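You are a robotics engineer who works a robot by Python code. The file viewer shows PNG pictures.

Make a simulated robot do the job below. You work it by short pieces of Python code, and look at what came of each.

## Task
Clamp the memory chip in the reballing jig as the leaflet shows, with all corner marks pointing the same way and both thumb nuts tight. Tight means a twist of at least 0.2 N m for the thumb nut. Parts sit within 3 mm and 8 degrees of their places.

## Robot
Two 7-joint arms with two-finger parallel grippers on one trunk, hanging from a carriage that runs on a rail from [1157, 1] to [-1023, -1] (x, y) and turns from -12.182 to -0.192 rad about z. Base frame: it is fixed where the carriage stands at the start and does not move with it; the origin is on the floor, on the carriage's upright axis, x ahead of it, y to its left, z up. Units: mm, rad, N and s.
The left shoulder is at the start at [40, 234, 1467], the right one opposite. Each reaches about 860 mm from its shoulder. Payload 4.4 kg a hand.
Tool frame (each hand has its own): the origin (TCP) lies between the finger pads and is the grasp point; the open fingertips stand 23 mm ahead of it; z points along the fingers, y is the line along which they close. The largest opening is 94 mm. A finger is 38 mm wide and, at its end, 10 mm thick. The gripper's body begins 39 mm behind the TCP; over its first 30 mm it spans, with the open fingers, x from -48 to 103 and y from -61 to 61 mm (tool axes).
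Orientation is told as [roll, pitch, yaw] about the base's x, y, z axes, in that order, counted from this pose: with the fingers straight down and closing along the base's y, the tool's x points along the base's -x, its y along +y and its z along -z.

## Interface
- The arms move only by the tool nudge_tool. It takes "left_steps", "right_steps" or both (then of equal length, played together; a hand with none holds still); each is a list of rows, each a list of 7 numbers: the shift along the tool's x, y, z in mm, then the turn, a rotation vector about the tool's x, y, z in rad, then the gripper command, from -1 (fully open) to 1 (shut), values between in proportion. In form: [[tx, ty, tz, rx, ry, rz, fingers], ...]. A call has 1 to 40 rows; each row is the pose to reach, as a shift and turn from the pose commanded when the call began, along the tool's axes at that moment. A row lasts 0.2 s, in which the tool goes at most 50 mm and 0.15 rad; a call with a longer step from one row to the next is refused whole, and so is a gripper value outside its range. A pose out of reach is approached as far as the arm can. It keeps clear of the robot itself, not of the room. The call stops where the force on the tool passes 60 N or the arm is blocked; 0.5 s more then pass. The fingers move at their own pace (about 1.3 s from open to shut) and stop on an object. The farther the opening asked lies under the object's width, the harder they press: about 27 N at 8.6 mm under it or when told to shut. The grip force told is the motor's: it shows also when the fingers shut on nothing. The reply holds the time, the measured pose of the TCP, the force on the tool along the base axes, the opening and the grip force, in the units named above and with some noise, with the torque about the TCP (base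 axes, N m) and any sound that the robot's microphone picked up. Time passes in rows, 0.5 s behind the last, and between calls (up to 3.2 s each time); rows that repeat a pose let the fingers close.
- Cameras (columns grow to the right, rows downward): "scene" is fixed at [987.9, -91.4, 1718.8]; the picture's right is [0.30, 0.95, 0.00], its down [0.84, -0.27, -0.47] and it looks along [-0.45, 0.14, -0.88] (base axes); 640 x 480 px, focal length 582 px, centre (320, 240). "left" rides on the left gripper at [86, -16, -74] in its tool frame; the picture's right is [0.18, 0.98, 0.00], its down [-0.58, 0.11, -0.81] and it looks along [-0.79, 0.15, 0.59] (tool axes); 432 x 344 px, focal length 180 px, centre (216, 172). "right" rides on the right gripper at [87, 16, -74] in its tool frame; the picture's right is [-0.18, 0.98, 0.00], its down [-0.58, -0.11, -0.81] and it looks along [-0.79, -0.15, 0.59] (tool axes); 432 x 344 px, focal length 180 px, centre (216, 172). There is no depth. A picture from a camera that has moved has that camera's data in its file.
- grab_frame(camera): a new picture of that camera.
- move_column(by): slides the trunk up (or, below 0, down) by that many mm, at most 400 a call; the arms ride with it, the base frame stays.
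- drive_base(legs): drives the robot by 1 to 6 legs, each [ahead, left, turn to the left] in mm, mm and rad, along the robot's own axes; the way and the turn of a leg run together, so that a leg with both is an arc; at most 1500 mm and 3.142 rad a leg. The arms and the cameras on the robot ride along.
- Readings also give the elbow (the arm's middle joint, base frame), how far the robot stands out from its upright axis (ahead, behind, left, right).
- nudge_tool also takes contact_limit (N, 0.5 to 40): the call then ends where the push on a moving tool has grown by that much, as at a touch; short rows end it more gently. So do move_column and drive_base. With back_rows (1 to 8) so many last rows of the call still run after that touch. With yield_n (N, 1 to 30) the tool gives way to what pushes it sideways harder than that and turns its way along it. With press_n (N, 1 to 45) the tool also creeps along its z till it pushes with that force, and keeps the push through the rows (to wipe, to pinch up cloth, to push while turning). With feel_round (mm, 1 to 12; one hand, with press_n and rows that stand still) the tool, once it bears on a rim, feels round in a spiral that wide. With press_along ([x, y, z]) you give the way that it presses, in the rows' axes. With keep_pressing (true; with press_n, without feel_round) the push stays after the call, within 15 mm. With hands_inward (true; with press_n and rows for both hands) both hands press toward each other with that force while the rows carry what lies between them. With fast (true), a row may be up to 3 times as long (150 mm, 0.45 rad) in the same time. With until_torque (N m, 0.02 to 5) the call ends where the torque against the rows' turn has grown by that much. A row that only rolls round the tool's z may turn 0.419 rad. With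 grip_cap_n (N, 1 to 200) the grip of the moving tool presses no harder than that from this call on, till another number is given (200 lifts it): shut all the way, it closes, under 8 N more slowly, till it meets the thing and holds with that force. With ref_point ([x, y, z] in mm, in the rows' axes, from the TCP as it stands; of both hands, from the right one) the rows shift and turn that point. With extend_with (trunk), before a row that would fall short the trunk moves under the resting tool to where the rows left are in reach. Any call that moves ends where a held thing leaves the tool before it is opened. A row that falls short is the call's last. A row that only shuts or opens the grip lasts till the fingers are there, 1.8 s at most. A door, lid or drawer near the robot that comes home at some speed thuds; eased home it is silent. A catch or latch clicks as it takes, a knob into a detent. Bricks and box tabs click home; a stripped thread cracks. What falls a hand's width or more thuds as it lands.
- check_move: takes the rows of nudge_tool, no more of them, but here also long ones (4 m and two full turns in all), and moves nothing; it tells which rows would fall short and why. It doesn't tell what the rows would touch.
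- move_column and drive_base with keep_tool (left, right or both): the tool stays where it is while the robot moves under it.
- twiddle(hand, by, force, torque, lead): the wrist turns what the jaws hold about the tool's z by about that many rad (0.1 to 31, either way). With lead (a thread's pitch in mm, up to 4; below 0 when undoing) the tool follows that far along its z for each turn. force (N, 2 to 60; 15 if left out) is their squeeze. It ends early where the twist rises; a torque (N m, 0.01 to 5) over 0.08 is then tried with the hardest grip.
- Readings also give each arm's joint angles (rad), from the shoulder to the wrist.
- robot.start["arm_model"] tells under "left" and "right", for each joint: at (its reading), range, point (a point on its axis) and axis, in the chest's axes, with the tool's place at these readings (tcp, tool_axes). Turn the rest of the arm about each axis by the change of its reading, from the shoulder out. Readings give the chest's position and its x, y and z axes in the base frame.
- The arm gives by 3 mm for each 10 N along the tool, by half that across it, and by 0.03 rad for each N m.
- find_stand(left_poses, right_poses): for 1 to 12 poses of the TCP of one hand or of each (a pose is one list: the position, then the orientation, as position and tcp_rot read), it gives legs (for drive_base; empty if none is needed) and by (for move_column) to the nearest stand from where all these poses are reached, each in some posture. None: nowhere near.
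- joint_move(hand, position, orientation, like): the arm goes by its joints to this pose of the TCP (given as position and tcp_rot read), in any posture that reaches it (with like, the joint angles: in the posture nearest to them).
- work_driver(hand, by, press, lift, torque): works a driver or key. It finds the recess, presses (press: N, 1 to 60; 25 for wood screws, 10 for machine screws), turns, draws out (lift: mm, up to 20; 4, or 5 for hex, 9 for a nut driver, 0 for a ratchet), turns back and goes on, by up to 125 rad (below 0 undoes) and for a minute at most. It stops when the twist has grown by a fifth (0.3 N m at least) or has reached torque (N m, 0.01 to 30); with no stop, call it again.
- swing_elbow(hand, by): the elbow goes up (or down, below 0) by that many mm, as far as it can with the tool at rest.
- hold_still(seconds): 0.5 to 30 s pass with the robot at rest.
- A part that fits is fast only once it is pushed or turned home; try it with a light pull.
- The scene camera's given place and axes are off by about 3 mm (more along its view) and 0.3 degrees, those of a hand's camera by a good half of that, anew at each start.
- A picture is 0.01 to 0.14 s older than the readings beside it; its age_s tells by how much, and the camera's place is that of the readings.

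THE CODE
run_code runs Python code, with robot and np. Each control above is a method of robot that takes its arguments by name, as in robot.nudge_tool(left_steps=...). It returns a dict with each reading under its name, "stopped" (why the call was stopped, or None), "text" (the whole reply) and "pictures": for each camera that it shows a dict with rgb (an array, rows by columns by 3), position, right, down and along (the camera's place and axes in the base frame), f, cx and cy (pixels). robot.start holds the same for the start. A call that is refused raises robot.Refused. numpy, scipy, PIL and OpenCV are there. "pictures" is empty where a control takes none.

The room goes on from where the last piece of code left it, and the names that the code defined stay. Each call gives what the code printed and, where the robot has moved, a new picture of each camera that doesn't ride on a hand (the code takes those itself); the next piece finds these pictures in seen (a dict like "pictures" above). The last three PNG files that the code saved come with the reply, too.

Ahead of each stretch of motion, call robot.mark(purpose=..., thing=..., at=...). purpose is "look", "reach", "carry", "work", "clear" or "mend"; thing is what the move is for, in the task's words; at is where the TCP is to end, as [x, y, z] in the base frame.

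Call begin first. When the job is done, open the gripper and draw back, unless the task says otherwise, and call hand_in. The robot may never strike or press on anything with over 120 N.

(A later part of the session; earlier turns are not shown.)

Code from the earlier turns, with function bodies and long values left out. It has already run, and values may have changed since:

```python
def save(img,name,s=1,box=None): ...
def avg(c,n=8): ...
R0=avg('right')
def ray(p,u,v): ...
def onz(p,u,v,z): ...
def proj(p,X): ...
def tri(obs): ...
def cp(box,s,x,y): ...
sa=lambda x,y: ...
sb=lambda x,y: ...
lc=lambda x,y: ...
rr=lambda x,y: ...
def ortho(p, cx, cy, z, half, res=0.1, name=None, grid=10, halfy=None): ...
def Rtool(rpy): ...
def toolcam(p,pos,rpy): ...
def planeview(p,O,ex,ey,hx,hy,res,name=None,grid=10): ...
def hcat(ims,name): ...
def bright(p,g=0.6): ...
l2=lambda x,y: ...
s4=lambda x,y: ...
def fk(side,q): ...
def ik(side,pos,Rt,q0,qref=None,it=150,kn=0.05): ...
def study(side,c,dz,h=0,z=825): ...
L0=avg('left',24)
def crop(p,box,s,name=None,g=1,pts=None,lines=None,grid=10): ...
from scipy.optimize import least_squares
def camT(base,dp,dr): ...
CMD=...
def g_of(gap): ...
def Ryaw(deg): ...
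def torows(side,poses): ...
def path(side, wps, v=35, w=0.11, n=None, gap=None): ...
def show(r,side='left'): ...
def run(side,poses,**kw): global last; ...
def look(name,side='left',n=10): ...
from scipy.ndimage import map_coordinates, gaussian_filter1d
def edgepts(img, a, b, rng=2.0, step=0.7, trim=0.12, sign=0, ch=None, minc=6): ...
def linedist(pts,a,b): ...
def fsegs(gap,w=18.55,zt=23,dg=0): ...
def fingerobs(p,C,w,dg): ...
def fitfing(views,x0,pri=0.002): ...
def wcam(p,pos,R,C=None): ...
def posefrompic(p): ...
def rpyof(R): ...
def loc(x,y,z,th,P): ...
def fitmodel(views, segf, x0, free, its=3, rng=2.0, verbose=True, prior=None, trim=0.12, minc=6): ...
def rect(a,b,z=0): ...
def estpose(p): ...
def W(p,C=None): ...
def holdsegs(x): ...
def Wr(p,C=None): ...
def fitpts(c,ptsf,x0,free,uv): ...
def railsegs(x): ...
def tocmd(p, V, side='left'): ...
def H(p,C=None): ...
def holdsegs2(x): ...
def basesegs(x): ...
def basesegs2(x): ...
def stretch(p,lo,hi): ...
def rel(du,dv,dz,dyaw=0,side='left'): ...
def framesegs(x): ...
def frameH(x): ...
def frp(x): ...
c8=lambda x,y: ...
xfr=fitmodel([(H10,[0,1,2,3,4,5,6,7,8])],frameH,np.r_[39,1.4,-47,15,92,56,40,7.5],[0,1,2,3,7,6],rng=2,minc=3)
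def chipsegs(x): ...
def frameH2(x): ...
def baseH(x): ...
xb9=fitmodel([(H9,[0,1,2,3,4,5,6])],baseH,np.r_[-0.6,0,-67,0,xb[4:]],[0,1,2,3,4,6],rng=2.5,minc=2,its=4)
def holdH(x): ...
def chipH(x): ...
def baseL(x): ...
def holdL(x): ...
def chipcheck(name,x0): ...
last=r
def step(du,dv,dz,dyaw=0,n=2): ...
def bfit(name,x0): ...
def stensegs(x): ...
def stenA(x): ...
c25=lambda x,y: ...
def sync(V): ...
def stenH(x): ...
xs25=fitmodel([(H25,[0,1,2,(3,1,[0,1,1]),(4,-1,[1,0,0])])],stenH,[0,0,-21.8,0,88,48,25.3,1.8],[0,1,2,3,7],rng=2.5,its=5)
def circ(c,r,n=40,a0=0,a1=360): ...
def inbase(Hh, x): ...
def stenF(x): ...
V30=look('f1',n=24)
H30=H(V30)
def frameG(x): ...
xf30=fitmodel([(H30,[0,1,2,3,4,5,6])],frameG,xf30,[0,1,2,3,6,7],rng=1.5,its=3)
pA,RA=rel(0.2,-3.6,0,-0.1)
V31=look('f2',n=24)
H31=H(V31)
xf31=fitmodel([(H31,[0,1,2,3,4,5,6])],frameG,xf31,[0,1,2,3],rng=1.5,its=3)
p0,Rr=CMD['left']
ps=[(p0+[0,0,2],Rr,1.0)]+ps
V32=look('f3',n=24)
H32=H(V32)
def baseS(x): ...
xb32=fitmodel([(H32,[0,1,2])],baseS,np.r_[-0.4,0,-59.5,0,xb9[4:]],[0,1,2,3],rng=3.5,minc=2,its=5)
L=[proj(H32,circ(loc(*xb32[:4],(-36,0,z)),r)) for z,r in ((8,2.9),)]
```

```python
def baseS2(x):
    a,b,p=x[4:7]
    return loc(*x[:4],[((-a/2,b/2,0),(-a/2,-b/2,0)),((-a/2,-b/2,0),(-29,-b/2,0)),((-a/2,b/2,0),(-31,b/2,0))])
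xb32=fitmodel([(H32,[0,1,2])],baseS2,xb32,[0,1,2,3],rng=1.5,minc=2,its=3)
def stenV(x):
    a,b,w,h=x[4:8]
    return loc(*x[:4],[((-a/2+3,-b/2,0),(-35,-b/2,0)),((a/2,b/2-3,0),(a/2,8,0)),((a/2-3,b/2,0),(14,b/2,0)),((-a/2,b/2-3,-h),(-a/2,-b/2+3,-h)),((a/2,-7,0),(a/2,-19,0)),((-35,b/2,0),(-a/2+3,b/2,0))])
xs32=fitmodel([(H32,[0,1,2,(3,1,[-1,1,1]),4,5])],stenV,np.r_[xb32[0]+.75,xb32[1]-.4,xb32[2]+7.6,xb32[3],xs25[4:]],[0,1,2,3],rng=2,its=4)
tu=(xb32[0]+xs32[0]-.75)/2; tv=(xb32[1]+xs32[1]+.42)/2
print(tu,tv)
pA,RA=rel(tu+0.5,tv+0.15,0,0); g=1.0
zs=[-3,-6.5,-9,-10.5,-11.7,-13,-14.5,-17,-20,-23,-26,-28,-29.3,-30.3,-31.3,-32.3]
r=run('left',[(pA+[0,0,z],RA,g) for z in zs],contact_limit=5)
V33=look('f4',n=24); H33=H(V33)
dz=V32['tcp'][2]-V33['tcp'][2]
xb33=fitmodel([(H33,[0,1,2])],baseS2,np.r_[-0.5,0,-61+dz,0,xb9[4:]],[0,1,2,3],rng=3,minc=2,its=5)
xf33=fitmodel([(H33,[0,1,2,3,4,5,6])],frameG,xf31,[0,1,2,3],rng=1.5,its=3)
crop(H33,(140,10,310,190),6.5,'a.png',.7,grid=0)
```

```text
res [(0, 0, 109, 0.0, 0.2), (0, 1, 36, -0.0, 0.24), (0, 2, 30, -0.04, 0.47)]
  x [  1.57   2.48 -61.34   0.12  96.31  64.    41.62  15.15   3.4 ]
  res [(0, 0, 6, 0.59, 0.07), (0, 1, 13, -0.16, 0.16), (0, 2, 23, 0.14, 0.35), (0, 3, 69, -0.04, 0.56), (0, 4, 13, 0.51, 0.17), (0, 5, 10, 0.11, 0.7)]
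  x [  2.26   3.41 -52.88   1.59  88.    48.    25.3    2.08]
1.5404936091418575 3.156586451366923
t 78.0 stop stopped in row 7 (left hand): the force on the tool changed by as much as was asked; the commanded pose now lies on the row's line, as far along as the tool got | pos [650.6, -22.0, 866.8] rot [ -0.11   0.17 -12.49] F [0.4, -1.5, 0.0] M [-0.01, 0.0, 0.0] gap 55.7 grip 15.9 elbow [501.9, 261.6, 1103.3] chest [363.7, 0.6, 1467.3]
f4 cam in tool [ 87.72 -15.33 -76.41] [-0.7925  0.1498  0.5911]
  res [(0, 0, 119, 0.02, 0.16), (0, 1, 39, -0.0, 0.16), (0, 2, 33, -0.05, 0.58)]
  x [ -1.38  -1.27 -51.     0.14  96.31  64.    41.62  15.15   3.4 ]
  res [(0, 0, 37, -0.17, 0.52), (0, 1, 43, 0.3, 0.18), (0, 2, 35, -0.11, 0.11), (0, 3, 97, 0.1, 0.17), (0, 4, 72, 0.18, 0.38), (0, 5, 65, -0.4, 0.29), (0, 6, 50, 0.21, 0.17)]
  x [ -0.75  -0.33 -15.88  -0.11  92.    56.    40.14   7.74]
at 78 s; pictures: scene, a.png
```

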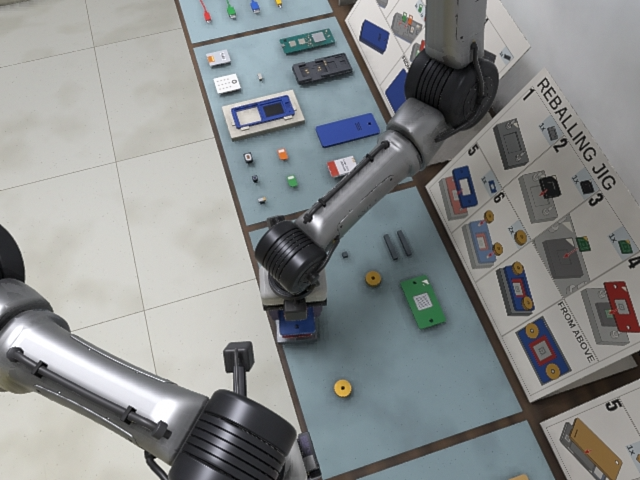

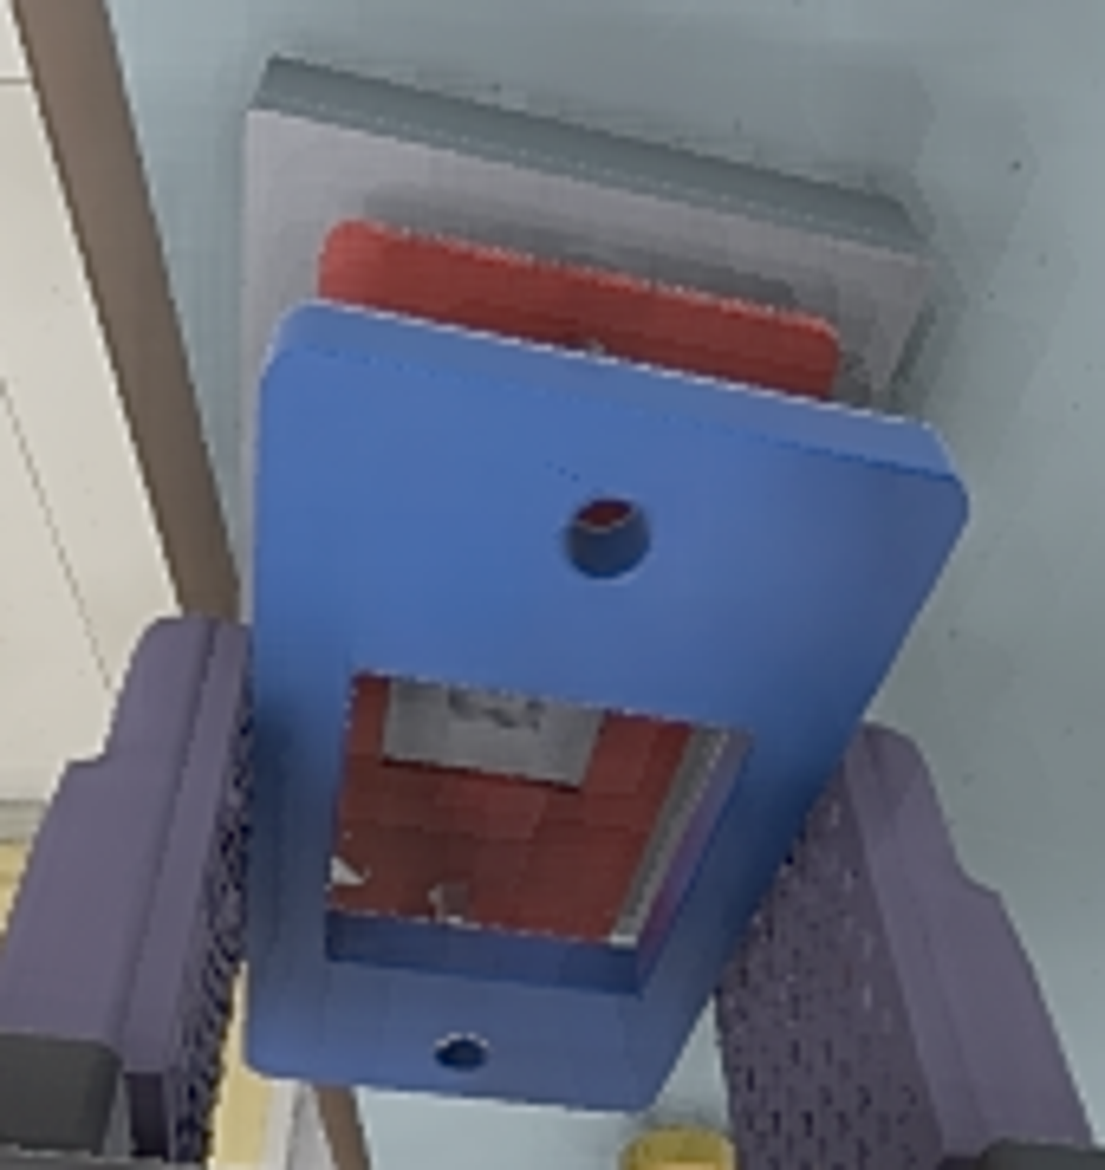

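```python
pA,RA=rel(-0.9,-1.2,0,0.1); g=1.0
zs=[0.5,0,-1.2,-2.5,-4,-6.5,-9.5,-12.5,-15.5,-17.5,-19,-20,-21,-22]
r=run('left',[(pA+[0,0,z],RA,g) for z in zs],contact_limit=6)
V34=look('f5',n=24); H34=H(V34)
dz=V33['tcp'][2]-V34['tcp'][2]
xb34=fitmodel([(H34,[0,1,2])],baseS2,np.r_[-0.5,0,-51+dz,0,xb9[4:]],[0,1,2,3],rng=3,minc=2,its=5)
xf34=fitmodel([(H34,[0,1,2,3,4,5,6])],frameG,xf31,[0,1,2,3],rng=1.5,its=3)
crop(H34,(140,10,310,190),6.5,'a.png',.7,grid=0)
```

```text
t 81.3 stop stopped in row 14 (left hand): the force on the tool changed by as much as was asked; the commanded pose now lies on the row's line, as far along as the tool got | pos [649.3, -22.0, 849.0] rot [  0.     0.   -12.38] F [0.1, -1.4, 1.2] M [0.06, 0.09, 0.01] gap 55.7 grip 15.4 elbow [498.3, 254.5, 1102.5] chest [363.7, 0.7, 1467.3]
f5 cam in tool [ 86.56 -15.62 -74.1 ] [-0.7941  0.1464  0.5899]
  res [(0, 0, 115, 0.04, 0.69), (0, 1, 41, -0.01, 0.66), (0, 2, 19, -0.08, 0.79)]
  x [ -1.1    1.11 -33.2    2.84  96.31  64.    41.62  15.15   3.4 ]
  res [(0, 0, 37, -0.01, 0.13), (0, 1, 41, 0.3, 0.42), (0, 2, 35, 0.0, 0.11), (0, 3, 97, 0.29, 0.16), (0, 4, 96, -0.11, 0.44), (0, 5, 65, -0.41, 0.14), (0, 6, 50, -0.1, 0.12)]
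  x [ -0.57  -0.15 -16.     0.1   92.    56.    40.14   7.74]
at 81 s; pictures: scene, a.png
```

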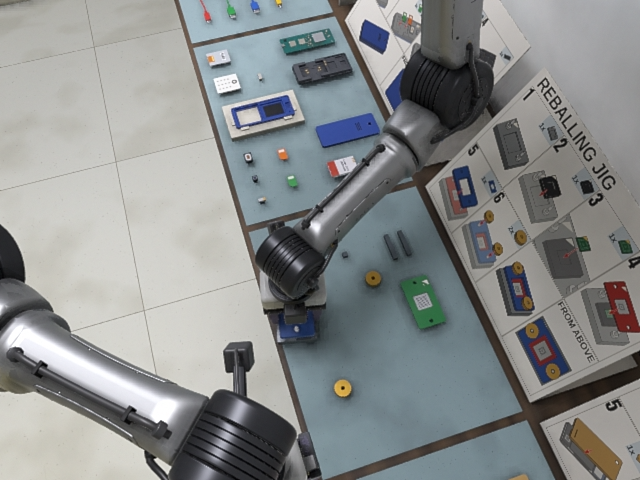

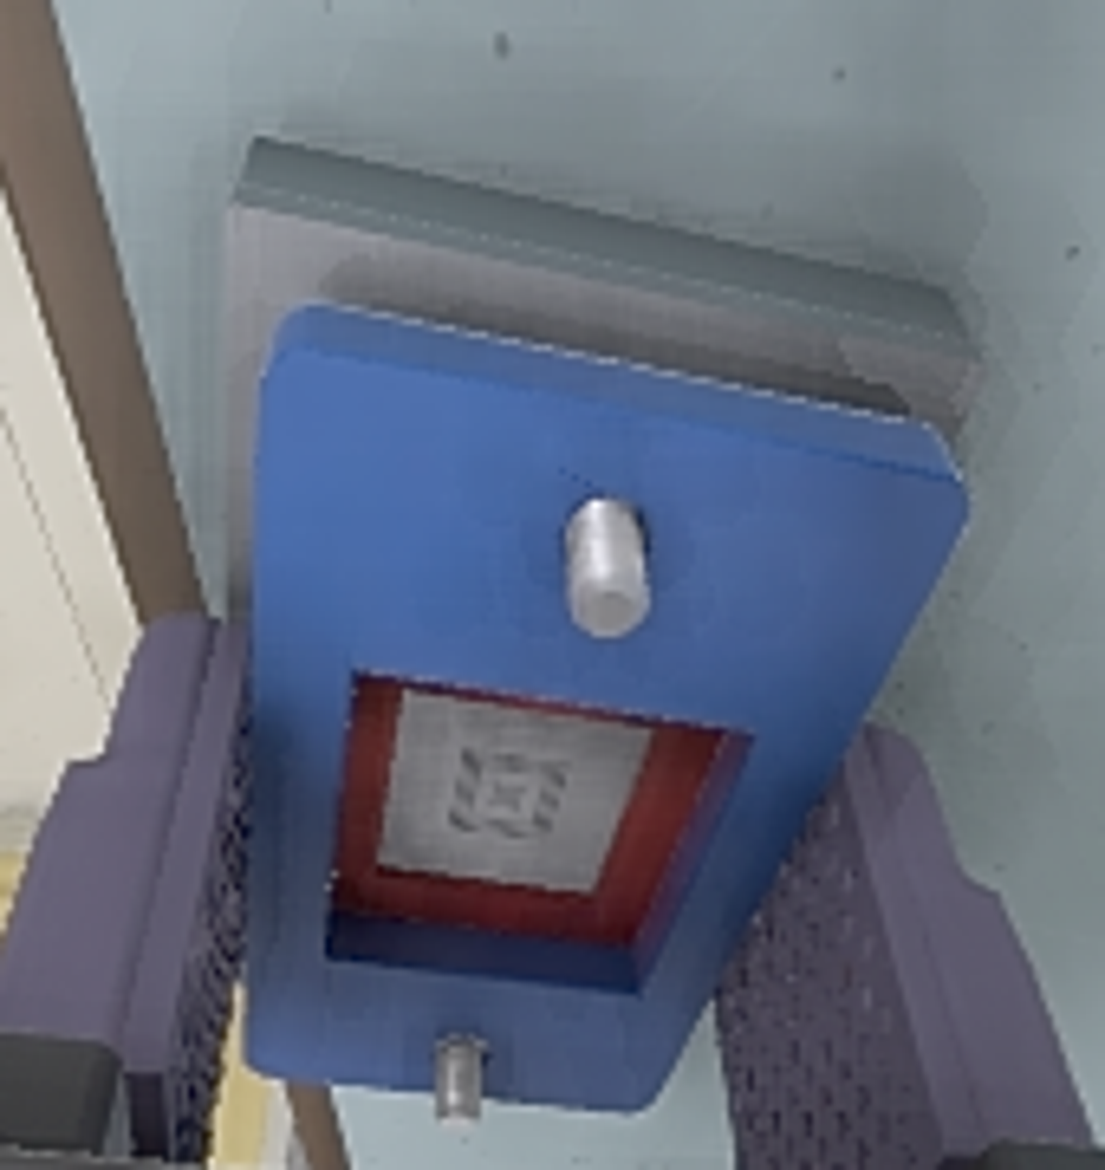

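```python
robot.mark(purpose='clear',thing='blue top frame',at=[649,-22.5,882])
p0,Rr=CMD['left']
ps=[(p0,Rr,g_of(64))]*3+[(p0+[0,0,z],Rr,g_of(64)) for z in (4,12,23,33)]
r=run('left',ps)
V35=look('f6',n=24); H35=H(V35); sync(V35)
xb35=fitmodel([(H35,[0,1,2])],baseS2,np.r_[-0.5,-0.3,-64.5,0,xb9[4:]],[0,1,2,3],rng=3,minc=2,its=5)
xf35=fitmodel([(H35,[0,1,2,3,5])],frameG,np.r_[xb35[:2],xb35[2]+16,0,xf31[4:]],[0,1,2,3],rng=2.5,its=4)
xf35=fitmodel([(H35,[0,1,2,3,4,5,6])],frameG,xf35,[0,1,2,3],rng=1.5,its=3)
print('frame top above base',xf35[2]-xb35[2])
L=[proj(H35,circ(loc(*xb35[:4],(u,0,z)),rr_)) for u in (-36,36) for z,rr_ in ((16,3),(26.3,1.9))]
crop(H35,(140,0,310,170),6.5,'a.png',.7,grid=0,lines=L+[proj(H35,s) for s in baseS2(xb35)]+[proj(H35,s) for s in frameG(xf35)])
S3=avg('scene',12); S3.update(cx=319.5,cy=239.5)
hcat([ortho(S3,626,121,815,28,0.1,None,5),ortho(S3,787,10,815,28,0.1,None,5)],'b.png')
hcat([crop(L0,(148,80,174,104),22,None,.8,grid=0),crop(R0,(352,28,386,60),17,None,.8,grid=0)],'c.png')
```

```text
t 83.6 stop None | pos [649.5, -23.2, 883.7] rot [  0.     0.   -12.38] F [-0.1, -0.1, -0.2] M [0.01, -0.01, -0.01] gap 64.3 grip 0.1 elbow [497.3, 261.3, 1103.0] chest [363.7, 0.7, 1467.4]
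f6 cam in tool [ 86.88 -14.66 -75.4 ] [-0.7941  0.1479  0.5894]
  res [(0, 0, 111, -0.0, 0.18), (0, 1, 38, -0.01, 0.3), (0, 2, 32, 0.13, 0.72)]
  x [-1.220e+00  3.000e-02 -6.254e+01  2.000e-01  9.631e+01  6.400e+01
  4.162e+01  1.515e+01  3.400e+00]
  res [(0, 0, 34, -0.0, 0.19), (0, 1, 38, 0.2, 0.3), (0, 2, 32, -0.0, 0.23), (0, 3, 80, 0.16, 0.15), (0, 5, 55, -0.29, 0.14)]
  x [-3.700e-01 -1.000e-01 -4.974e+01  1.000e-02  9.200e+01  5.600e+01
  4.014e+01  7.740e+00]
  res [(0, 0, 34, 0.1, 0.18), (0, 1, 38, 0.2, 0.28), (0, 2, 32, 0.01, 0.24), (0, 3, 80, 0.4, 0.15), (0, 4, 83, -0.5, 0.53), (0, 5, 55, -0.2, 0.14), (0, 6, 44, -0.1, 0.1)]
  x [-2.100e-01 -4.000e-02 -4.993e+01  6.000e-02  9.200e+01  5.600e+01
  4.014e+01  7.740e+00]
frame top above base 12.615206290511033
at 84 s; pictures: scene, a.png, b.png, c.png
```

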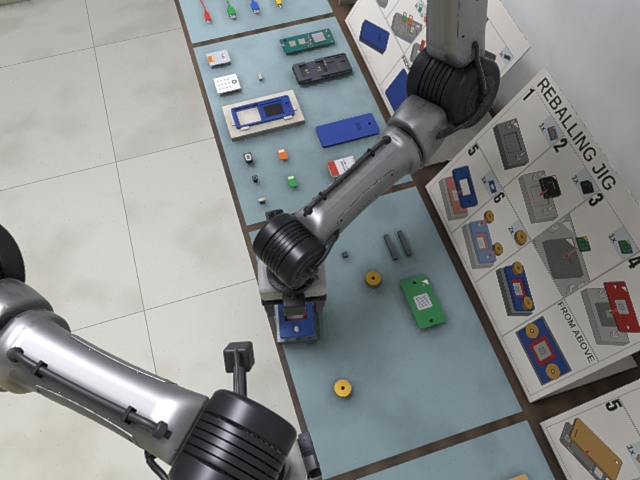

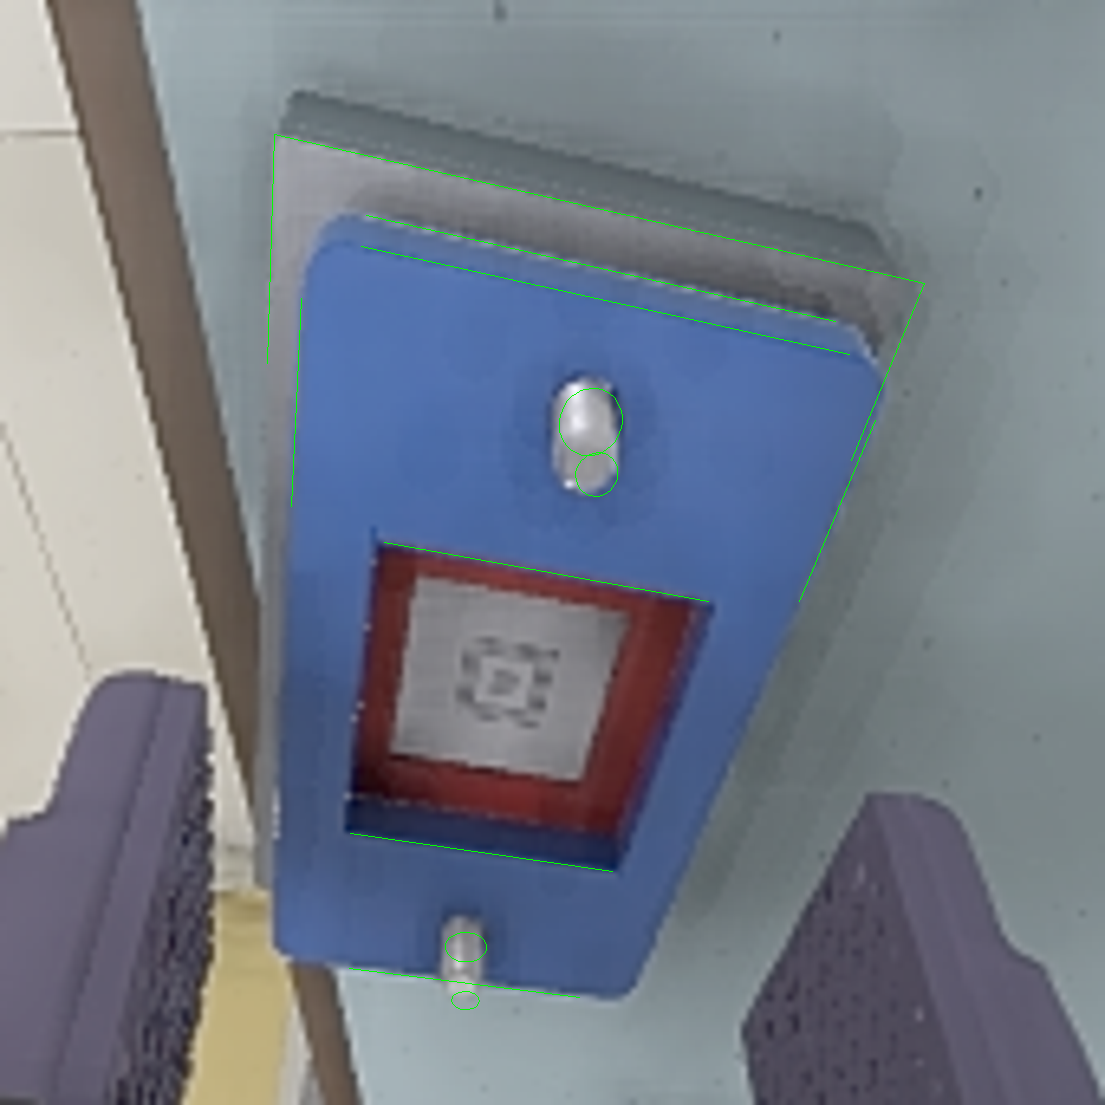

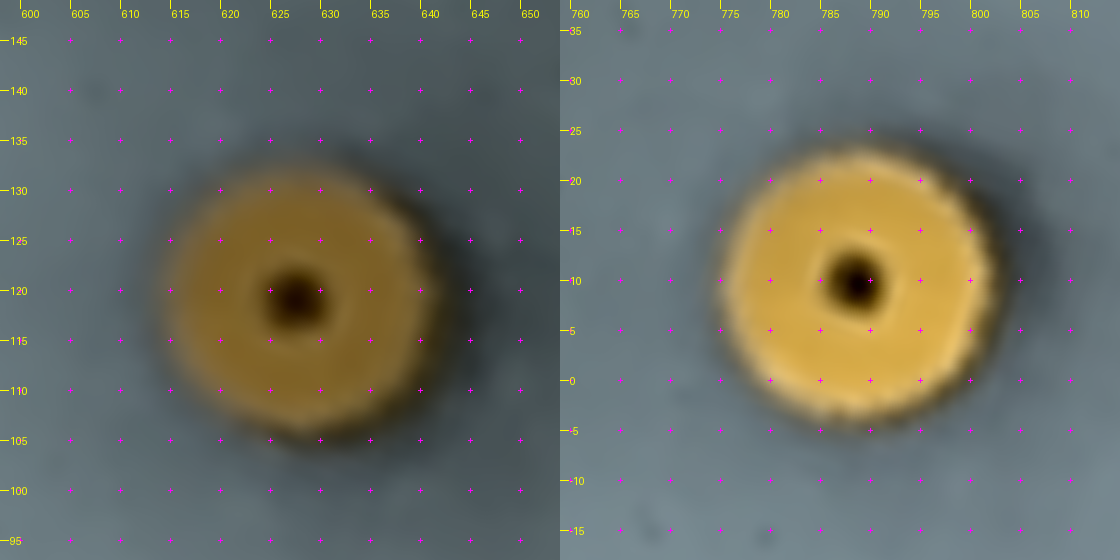

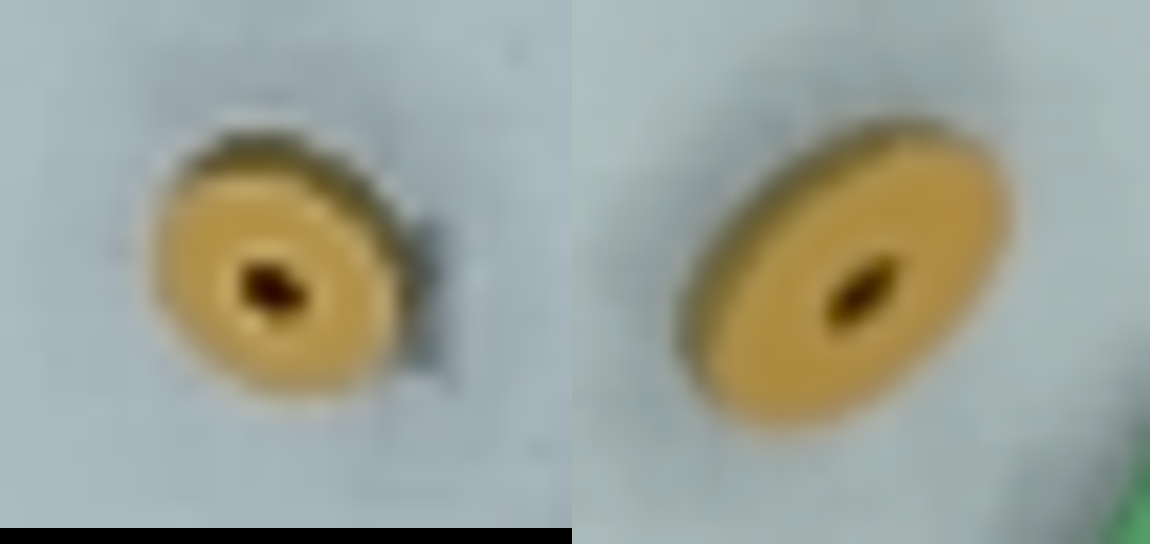

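```python
robot.mark(purpose='reach',thing='first thumb nut',at=[789,12.3,834])
ps=path('left',[((725,-4,884),Ryaw(-12.4)),((789,12.3,856),Ryaw(-12.4))],v=35,gap=38)
print(len(ps),robot.check_move(left_steps=torows('left',ps))['text'])
r=run('left',ps)
V36=look('n1',n=24); H36=H(V36)
crop(H36,(170,70,270,160),12,'a.png',.8,grid=0)
planeview(H36,[0,0,-41],[1,0,0],[0,1,0],25,25,0.05,'b.png',5)
```

```text
7 every row is in reach
t 85.5 stop None | pos [789.5, 13.7, 854.1] rot [  0.     0.17 -12.43] F [0.1, -0.5, -0.7] M [0.01, 0.0, 0.0] gap 38.7 grip 0.2 elbow [576.5, 232.4, 1131.9] chest [363.6, 0.7, 1467.4]
n1 cam in tool [ 85.43 -15.3  -76.24] [-0.7922  0.1491  0.5917]
at 85 s; pictures: scene, a.png, b.png
```

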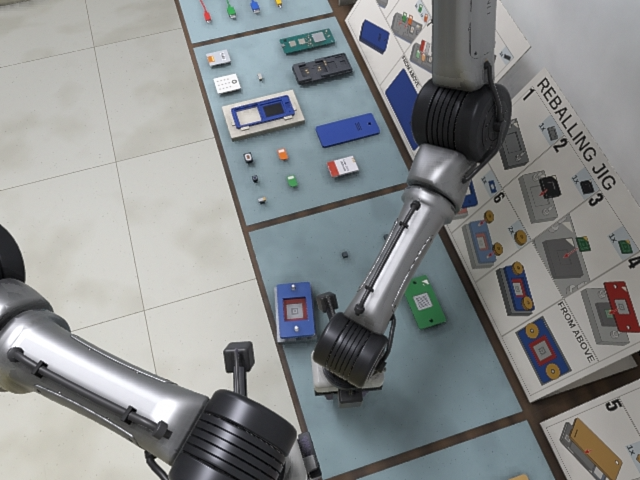

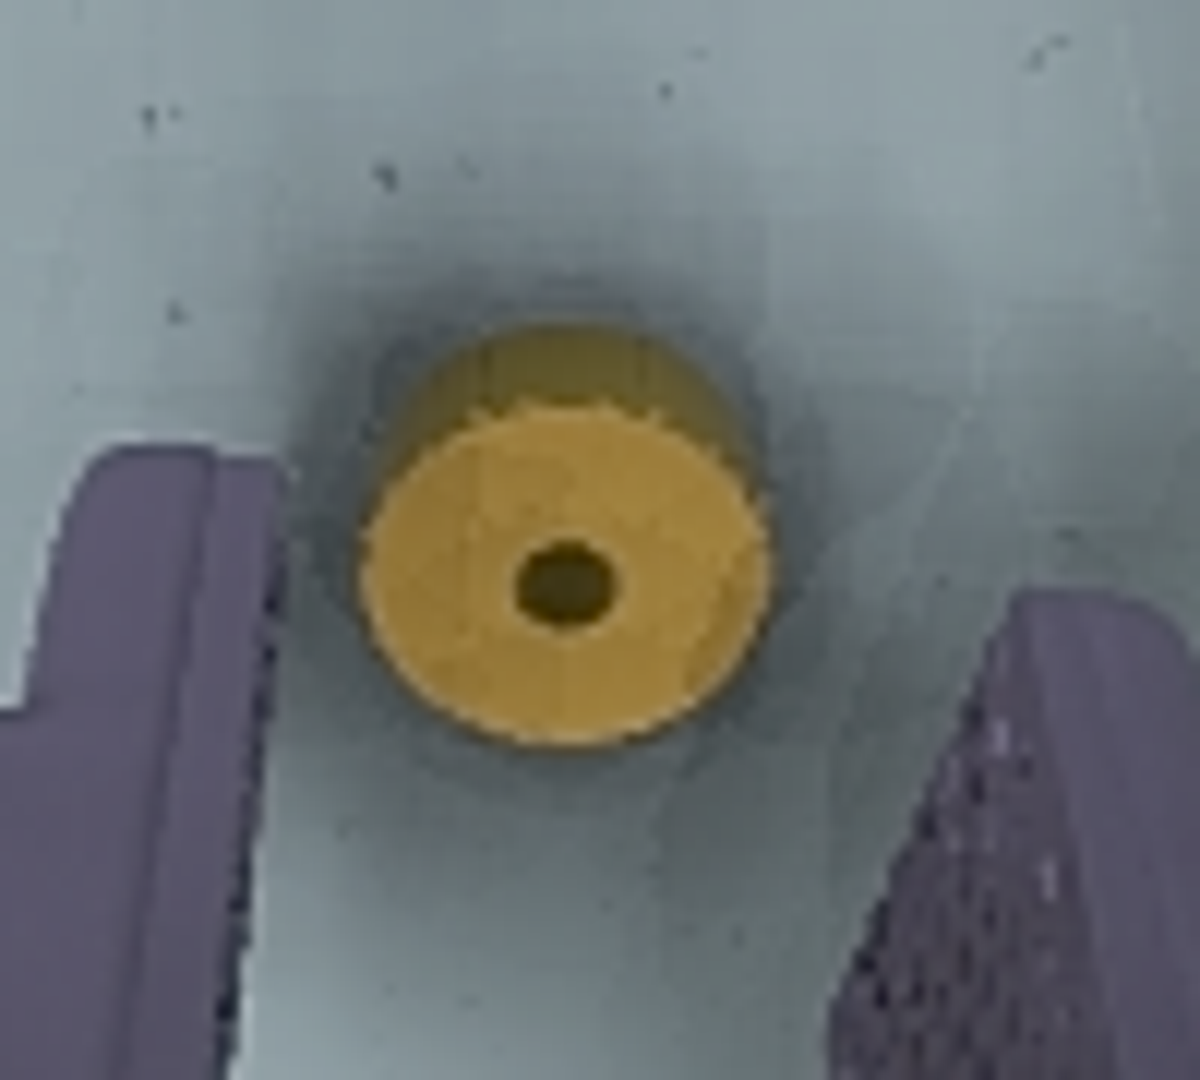

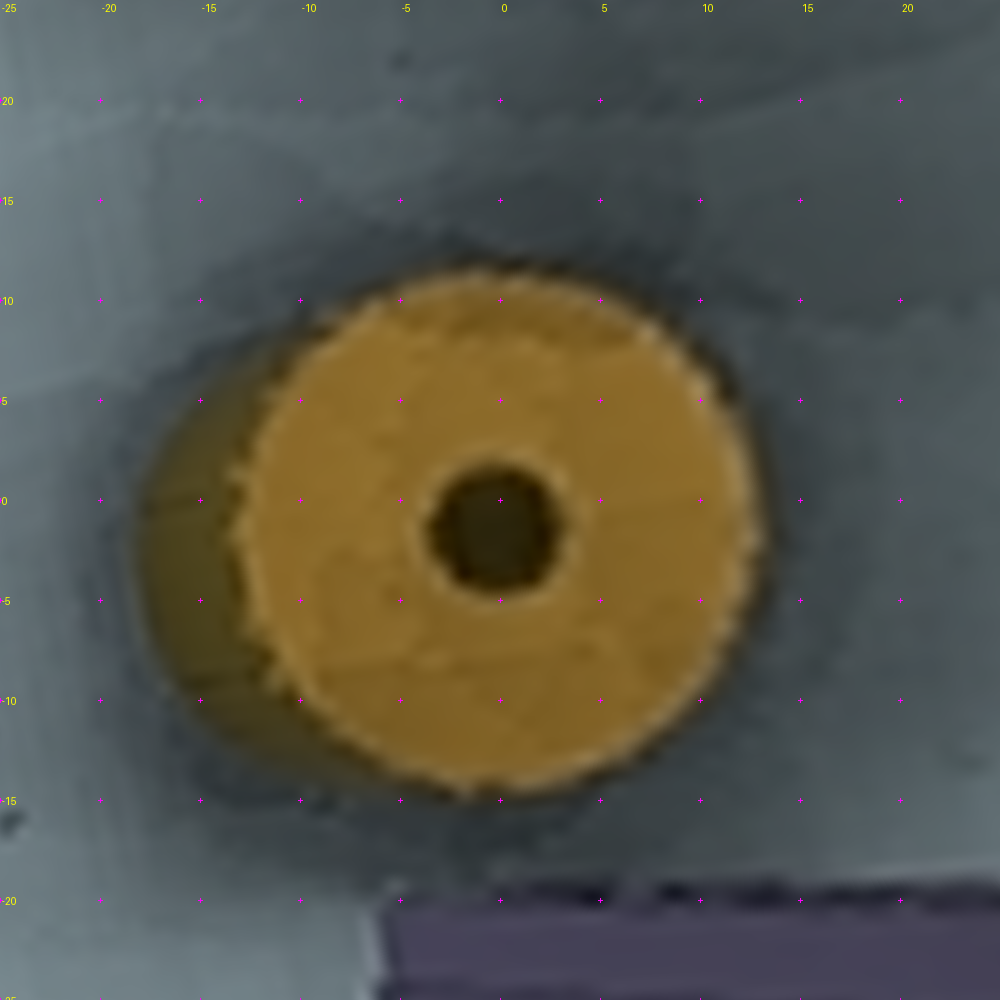

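```python
def arcsegs(c,r,a0,a1,n):
    P_=circ(c,r/np.cos(np.radians((a1-a0)/n/2))**0.67,n+1,a0,a1); return [np.array([P_[i],P_[i+1]]) for i in range(n)]
def fitcirc(Hh,x0,arcs,free,ch=[1,0,-1],rng=2.0,its=4):
    # x=(cx,cy,z,r); arcs=list of (a0,a1)
    x=np.array(x0,float)
    for it in range(its):
        pts=[]
        I=Hh['rgb'].astype(float)@np.array(ch,float)
        for a0,a1 in arcs:
            for a in np.radians(np.arange(a0,a1,4)):
                d=np.array([np.cos(a),np.sin(a),0]); o=np.arange(-rng-1,rng+1,0.05)
                Wp=np.array(x[:3])+(x[3]+o)[:,None]*d; uv=proj(Hh,Wp)
                pr=map_coordinates(I,[uv[:,1],uv[:,0]],order=3); gr=np.abs(np.gradient(gaussian_filter1d(pr,6)))
                gr[np.abs(o)>rng]=0; pts.append(uv[np.argmax(gr)])
        pts=np.array(pts)
        def res(y):
            z=x.copy(); z[free]=y
            Q=np.array([onz(Hh,u,v,z[2]) for u,v in pts]); return (np.hypot(Q[:,0]-z[0],Q[:,1]-z[1])-z[3])/0.15
        s=least_squares(res,x[free],loss='soft_l1'); x[free]=s.x; rng=max(0.8,rng*0.6)
    print('  circ',x.round(2),'rms',(np.std(s.fun)*.15).round(2)); return x
xn=fitcirc(H36,[-0.3,-1.5,-41,13.15],[(0,360)],[0,1,3],ch=[1,0,0])
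xo=fitcirc(H36,[-0.3,-1.5,-41,3.3],[(0,360)],[0,1,3],ch=[1,0,0],rng=1)
xn=fitcirc(H36,[-1,-1.7,-40,13],[(0,360)],[0,1,2],ch=[1,0,0])
xq=fitcirc(H36,[xn[0],xn[1],xn[2]-8,13],[(140,240)],[2],ch=[1,0,-1])
```

```text
circ [ -0.13  -1.53 -41.    12.92] rms 0.18
  circ [ -0.18  -1.52 -41.     3.27] rms 0.09
  circ [  0.41  -1.41 -41.73  13.  ] rms 0.18
  circ [  0.41  -1.41 -50.29  13.  ] rms 0.1
at 85 s; pictures: none, as the robot has not moved
```

```python
pA,RA=rel(0.1,-1.45,0,0)
ps=path('left',[(pA+[0,0,-11],RA),(pA+[0,0,-23.3],RA)],v=8)
ps+=[ps[-1]]+[(ps[-1][0],RA,1.0)]*4
r=run('left',ps,grip_cap_n=15)
V37=look('n2',n=24); H37=H(V37)
xn2=fitcirc(H37,[0,0,-18,13],[(-50,70),(110,240)],[0,1,2],ch=[1,0,-1],rng=2.5)
xo2=fitcirc(H37,[xn2[0],xn2[1],xn2[2],3.3],[(0,360)],[0,1,3],ch=[1,0,0],rng=1)
crop(H37,(175,90,265,175),13,'a.png',.7,grid=0,lines=[proj(H37,circ(xn2[:3],13)),proj(H37,circ(xn2[:3]-[0,0,8],13))])
```

```text
t 88.4 stop None | pos [788.2, 11.5, 832.0] rot [ -0.11   0.   -12.49] F [0.3, -0.4, 0.2] M [0.0, 0.0, -0.01] gap 24.6 grip 13.1 elbow [578.2, 222.8, 1134.9] chest [363.7, 0.7, 1467.4]
n2 cam in tool [ 84.56 -13.76 -74.97] [-0.7923  0.148   0.5919]
  circ [  1.1    0.11 -18.5   13.  ] rms 0.2
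  circ [  1.19   0.14 -18.5    3.25] rms 0.1
at 88 s; pictures: scene, a.png
```

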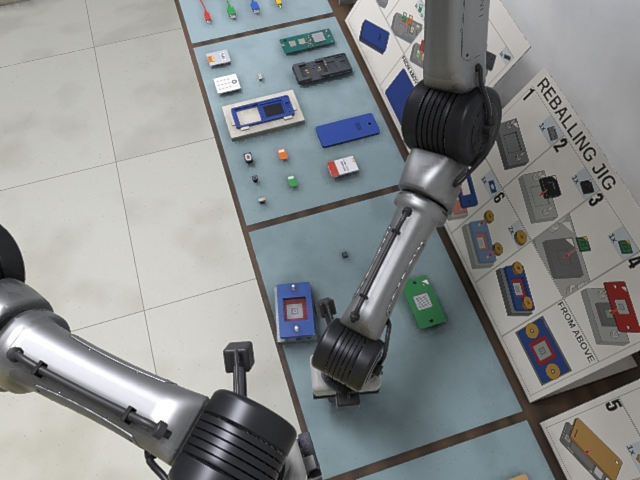

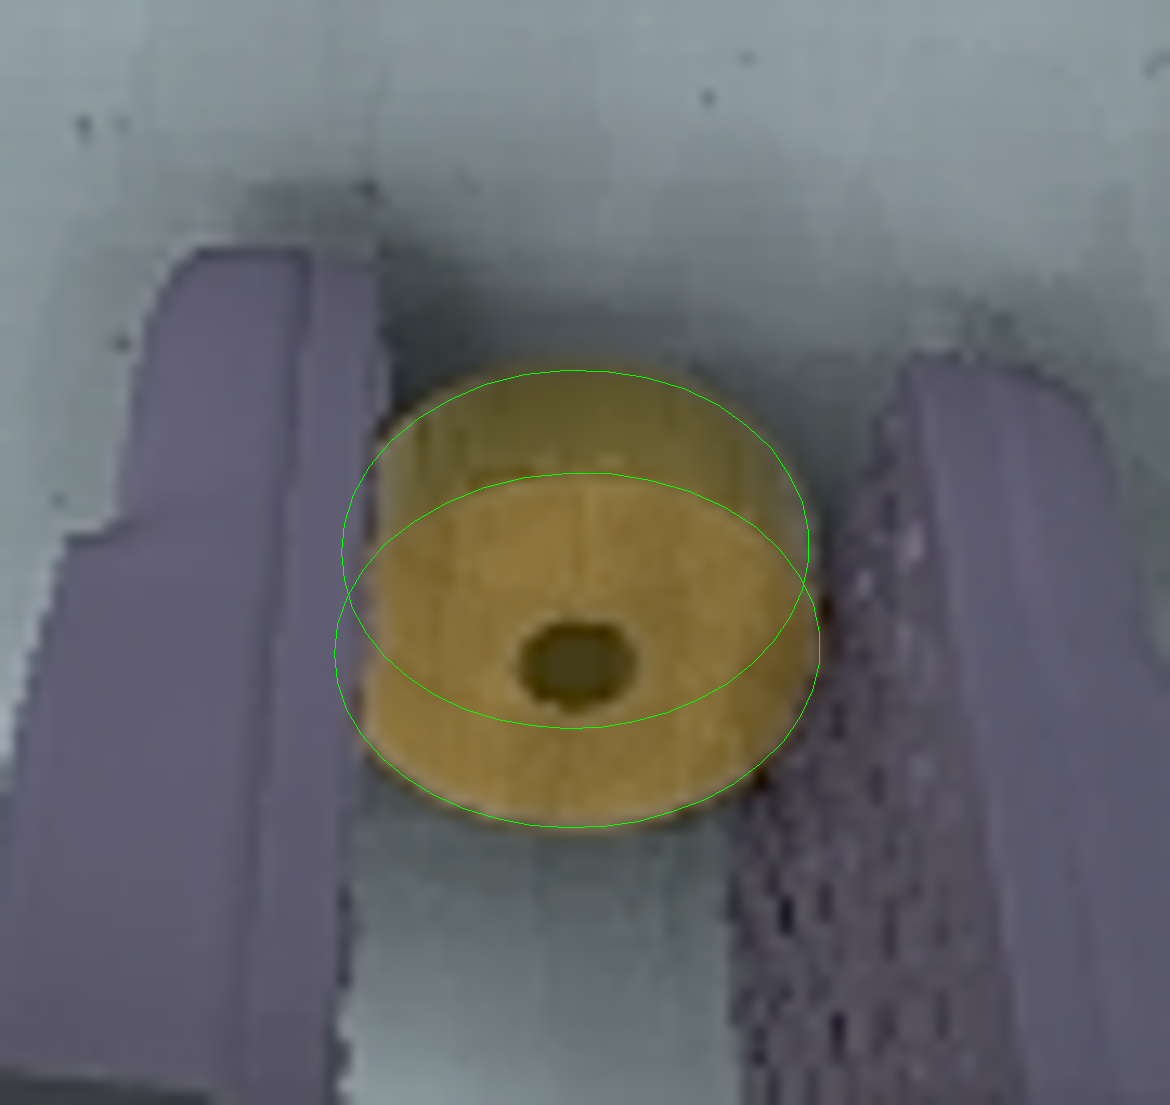

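```python
sync(V37)
robot.mark(purpose='carry',thing='first thumb nut',at=[683.7,-30.7,869])
p0,Rr=CMD['left']
ps=path('left',[(p0+[0,0,20],Rr),((745,-6,882),Ryaw(-12.4)),((684.2,-30.3,884),Ryaw(-12.4))],v=30)
ps=[(p0+[0,0,2],Rr,1.0)]+ps
r=run('left',ps)
V38=look('n3',n=24); H38=H(V38)
def frameN(x): # seen from over the far stud
    a,b,w,h=x[4:8]
    return loc(*x[:4],[((-22,-b/2,0),(30,-b/2,0)),((25,b/2,0),(-22,b/2,0)),((-w/2,w/2-2,0),(-w/2,-w/2+2,0)),((w/2,-w/2+2,0),(w/2,w/2-2,0)),((w/2-2,w/2,0),(-w/2+2,w/2,0)),((-w/2+2,-w/2,0),(w/2-2,-w/2,0))])
BR=[-1,0,1]
xf38=fitmodel([(H38,[(0,0,BR),(1,0,BR),(2,0,BR),(3,0,[0,1,1]),(5,0,BR)])],frameN,np.r_[-36,0,-50,0,xf31[4:]],[0,1,2,3],rng=3.5,its=5)
crop(H38,(140,0,310,170),6.5,'a.png',.7,grid=0,lines=[proj(H38,s) for s in frameN(xf38)]+[proj(H38,circ(loc(*xf38[:4],(36,0,z)),rr_)) for z,rr_ in ((0,3),(10.2,1.9))])
ims=[]
for Hh,x in ((H34,xf34),(H35,xf35)):
  for u in (-36,36):
    c=loc(*x[:4],(u,0,5)); a,b=proj(Hh,c).round().astype(int)
    ims.append(crop(Hh,(a-10,b-14,a+10,b+14),15,None,1,grid=0,lines=[proj(Hh,circ(loc(*x[:4],(u,0,z)),rr_)) for z,rr_ in ((0,3),(9,3),(10.2,1.9))]))
hcat(ims,'b.png')
```

```text
t 90.5 stop None | pos [683.7, -30.1, 882.2] rot [ -0.11   0.   -12.49] F [0.1, -0.5, -0.6] M [0.02, 0.02, 0.0] gap 24.6 grip 12.4 elbow [522.2, 248.4, 1110.5] chest [363.8, 0.7, 1467.6]
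n3 cam in tool [ 87.02 -16.05 -75.77] [-0.792   0.1499  0.5918]
  res [(0, 0, 97, 0.24, 0.16), (0, 1, 84, 0.01, 0.07), (0, 2, 70, -0.04, 0.12), (0, 3, 53, -0.05, 0.13), (0, 5, 13, -1.42, 0.03)]
  x [-35.74   0.18 -50.64   0.3   92.    56.    40.14   7.74]
at 90 s; pictures: scene, a.png, b.png
```

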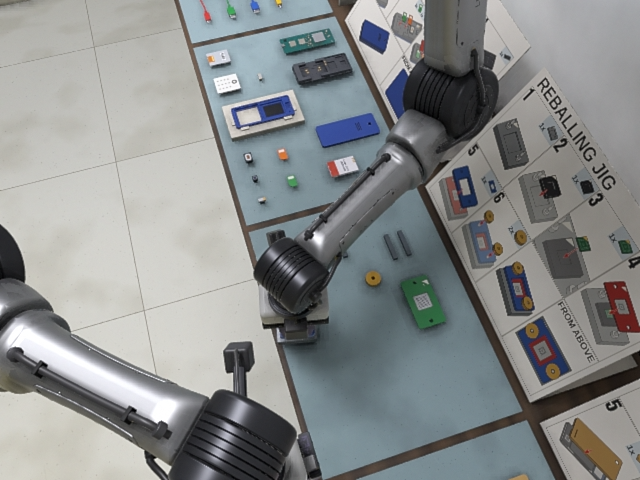

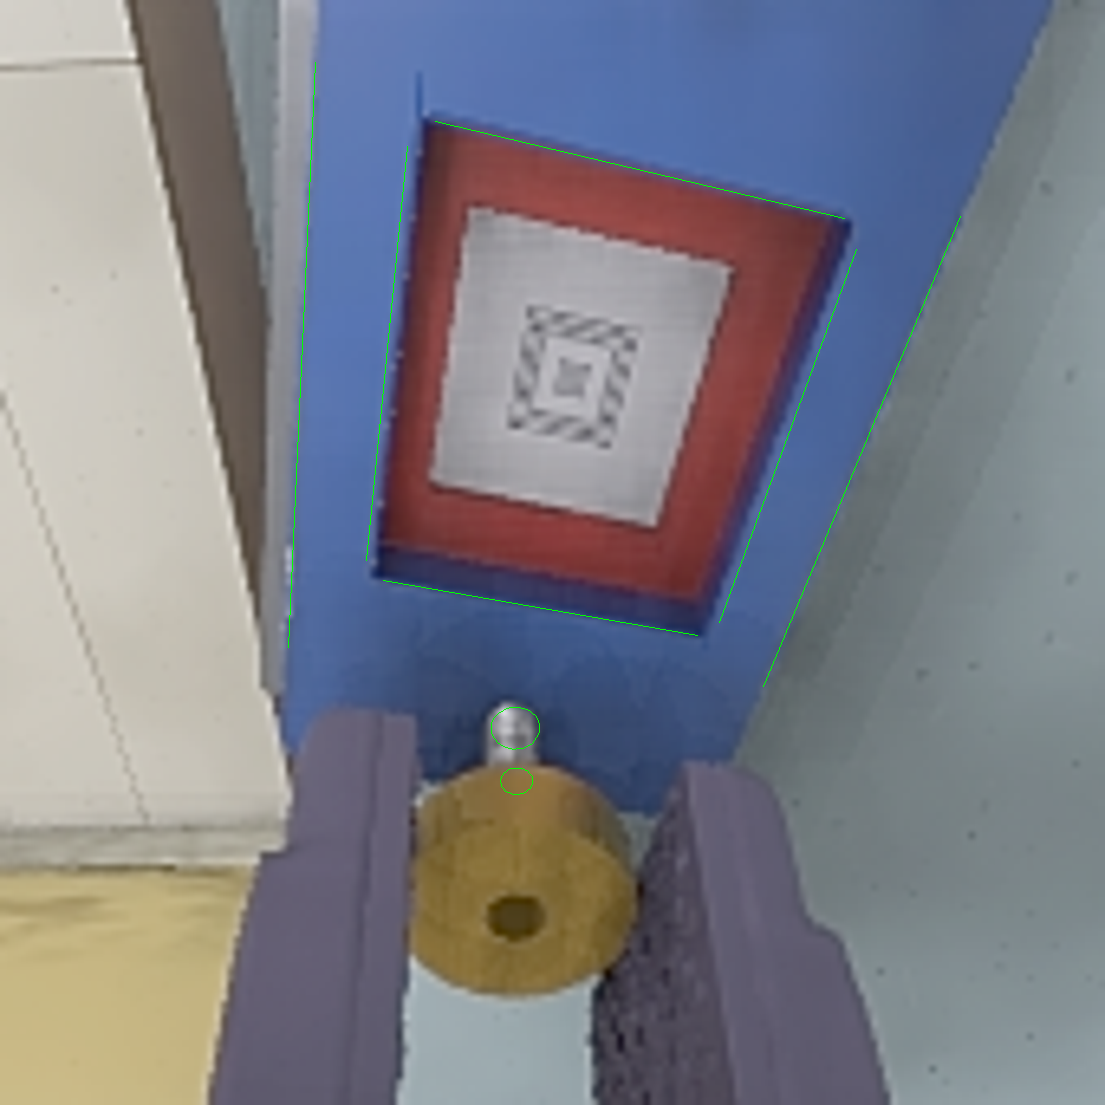

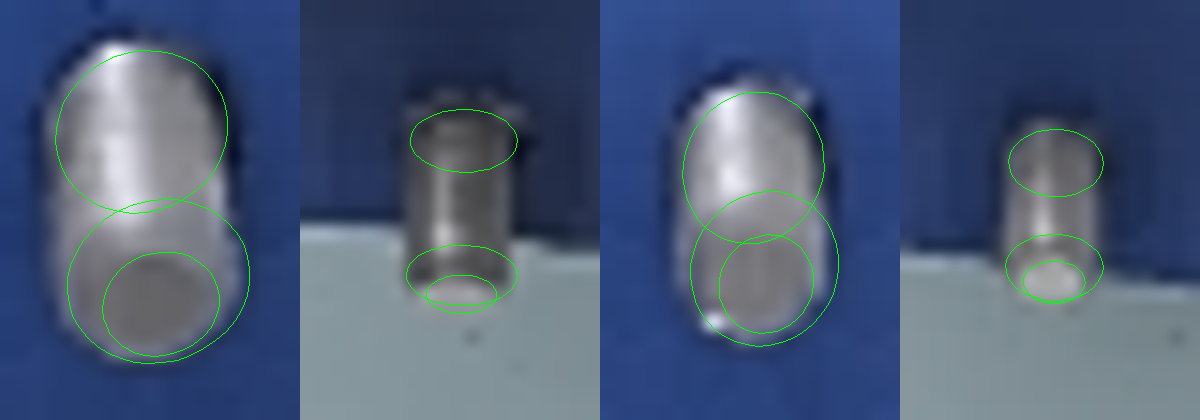

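```python
pA,RA=rel(-0.3,0.1,0,0); g=1.0
zs=[-4,-8,-11,-12.7,-13.7,-14.7,-15.7,-16.7,-17.7,-18.7,-19.7]
r=run('left',[(pA+[0,0,z],RA,g) for z in zs],contact_limit=3)
def nutview(name,z0,u0=-36):
    V=look(name,n=24); Hh=H(V)
    x=fitmodel([(Hh,[(0,0,BR),(1,0,BR),(2,0,BR),(3,0,[0,1,1])])],frameN2,np.r_[u0,0,z0,0,xf31[4:]],[0,1,2,3],rng=3.5,its=5)
    xn=fitcirc(Hh,[0.5,-0.1,-17.9,3.25],[(0,360)],[0,1],ch=[1,0,0],rng=1.5)
    print('stud in hand',loc(*x[:4],(35.8,-0.35,10.2)).round(2))
    crop(Hh,(160,60,280,180),9,'a.png',.7,grid=0,lines=[proj(Hh,s) for s in frameN2(x)])
    return V,x,xn
def frameN2(x):
    a,b,w,h=x[4:8]
    return loc(*x[:4],[((-22,-b/2,0),(20,-b/2,0)),((20,b/2,0),(-22,b/2,0)),((-w/2,17,0),(-w/2,-17,0)),((w/2,-17,0),(w/2,17,0))])
V39,xf39,xn39=nutview('n4',-50.64+V38['tcp'][2]-last['left_position'][2])
print(last['text'][:700])
```

```text
t 92.5 stop stopped in row 8 (left hand): the force on the tool changed by as much as was asked; the commanded pose now lies on the row's line, as far along as the tool got | pos [684.3, -29.6, 868.5] rot [ -0.11   0.   -12.49] F [0.4, 0.4, 0.1] M [0.03, 0.02, -0.03] gap 24.6 grip 12.9 elbow [520.9, 243.4, 1110.3] chest [363.7, 0.7, 1467.6]
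n4 cam in tool [ 86.5  -15.62 -74.27] [-0.7918  0.1509  0.5919]
  res [(0, 0, 87, 0.15, 0.1), (0, 1, 81, 0.17, 0.09), (0, 2, 72, -0.16, 0.06), (0, 3, 49, -0.5, 0.45)]
  x [-35.37   0.23 -35.12   0.33  92.    56.    40.14   7.74]
  circ [  0.33  -0.06 -17.9    3.25] rms 0.12
stud in hand [  0.43   0.08 -24.92]
clock: 92.5
left_position: [684.3, -29.6, 868.5]
left_tcp_rot: [-0.002, 0.0, -0.218]
left_wrist_force: [0.4, 0.4, 0.1]
left_moment: [0.03, 0.02, -0.03]
left_finger_gap: 24.6
left_grip_force: 12.9
left_joint angles: [0.283, 0.094, -1.131, 1.368, 0.3, -1.414, 0.845]
left_elbow: [520.9, 243.4, 1110.3]
right_position: [911.0, -132.1, 1105.4]
right_tcp_rot: [0.002, 0.001, 0.004]
right_wrist_force: [0.2, -0.4, -0.1]
right_moment: [0.0, 0.02, -0.02]
right_finger_gap: 94.0
right_grip_force: 0.1
right_joint angles: [0.789, 0.384, -0.916, 1.508, 0.826, -1.752, 0.808]
right_elbow: [672.8, -350.4, 1228.1]
left joints allow a turn about the tool's z of: [4.712, -1.92]
trunk travel left (down, up): [-604.
at 92 s; pictures: scene, a.png
```

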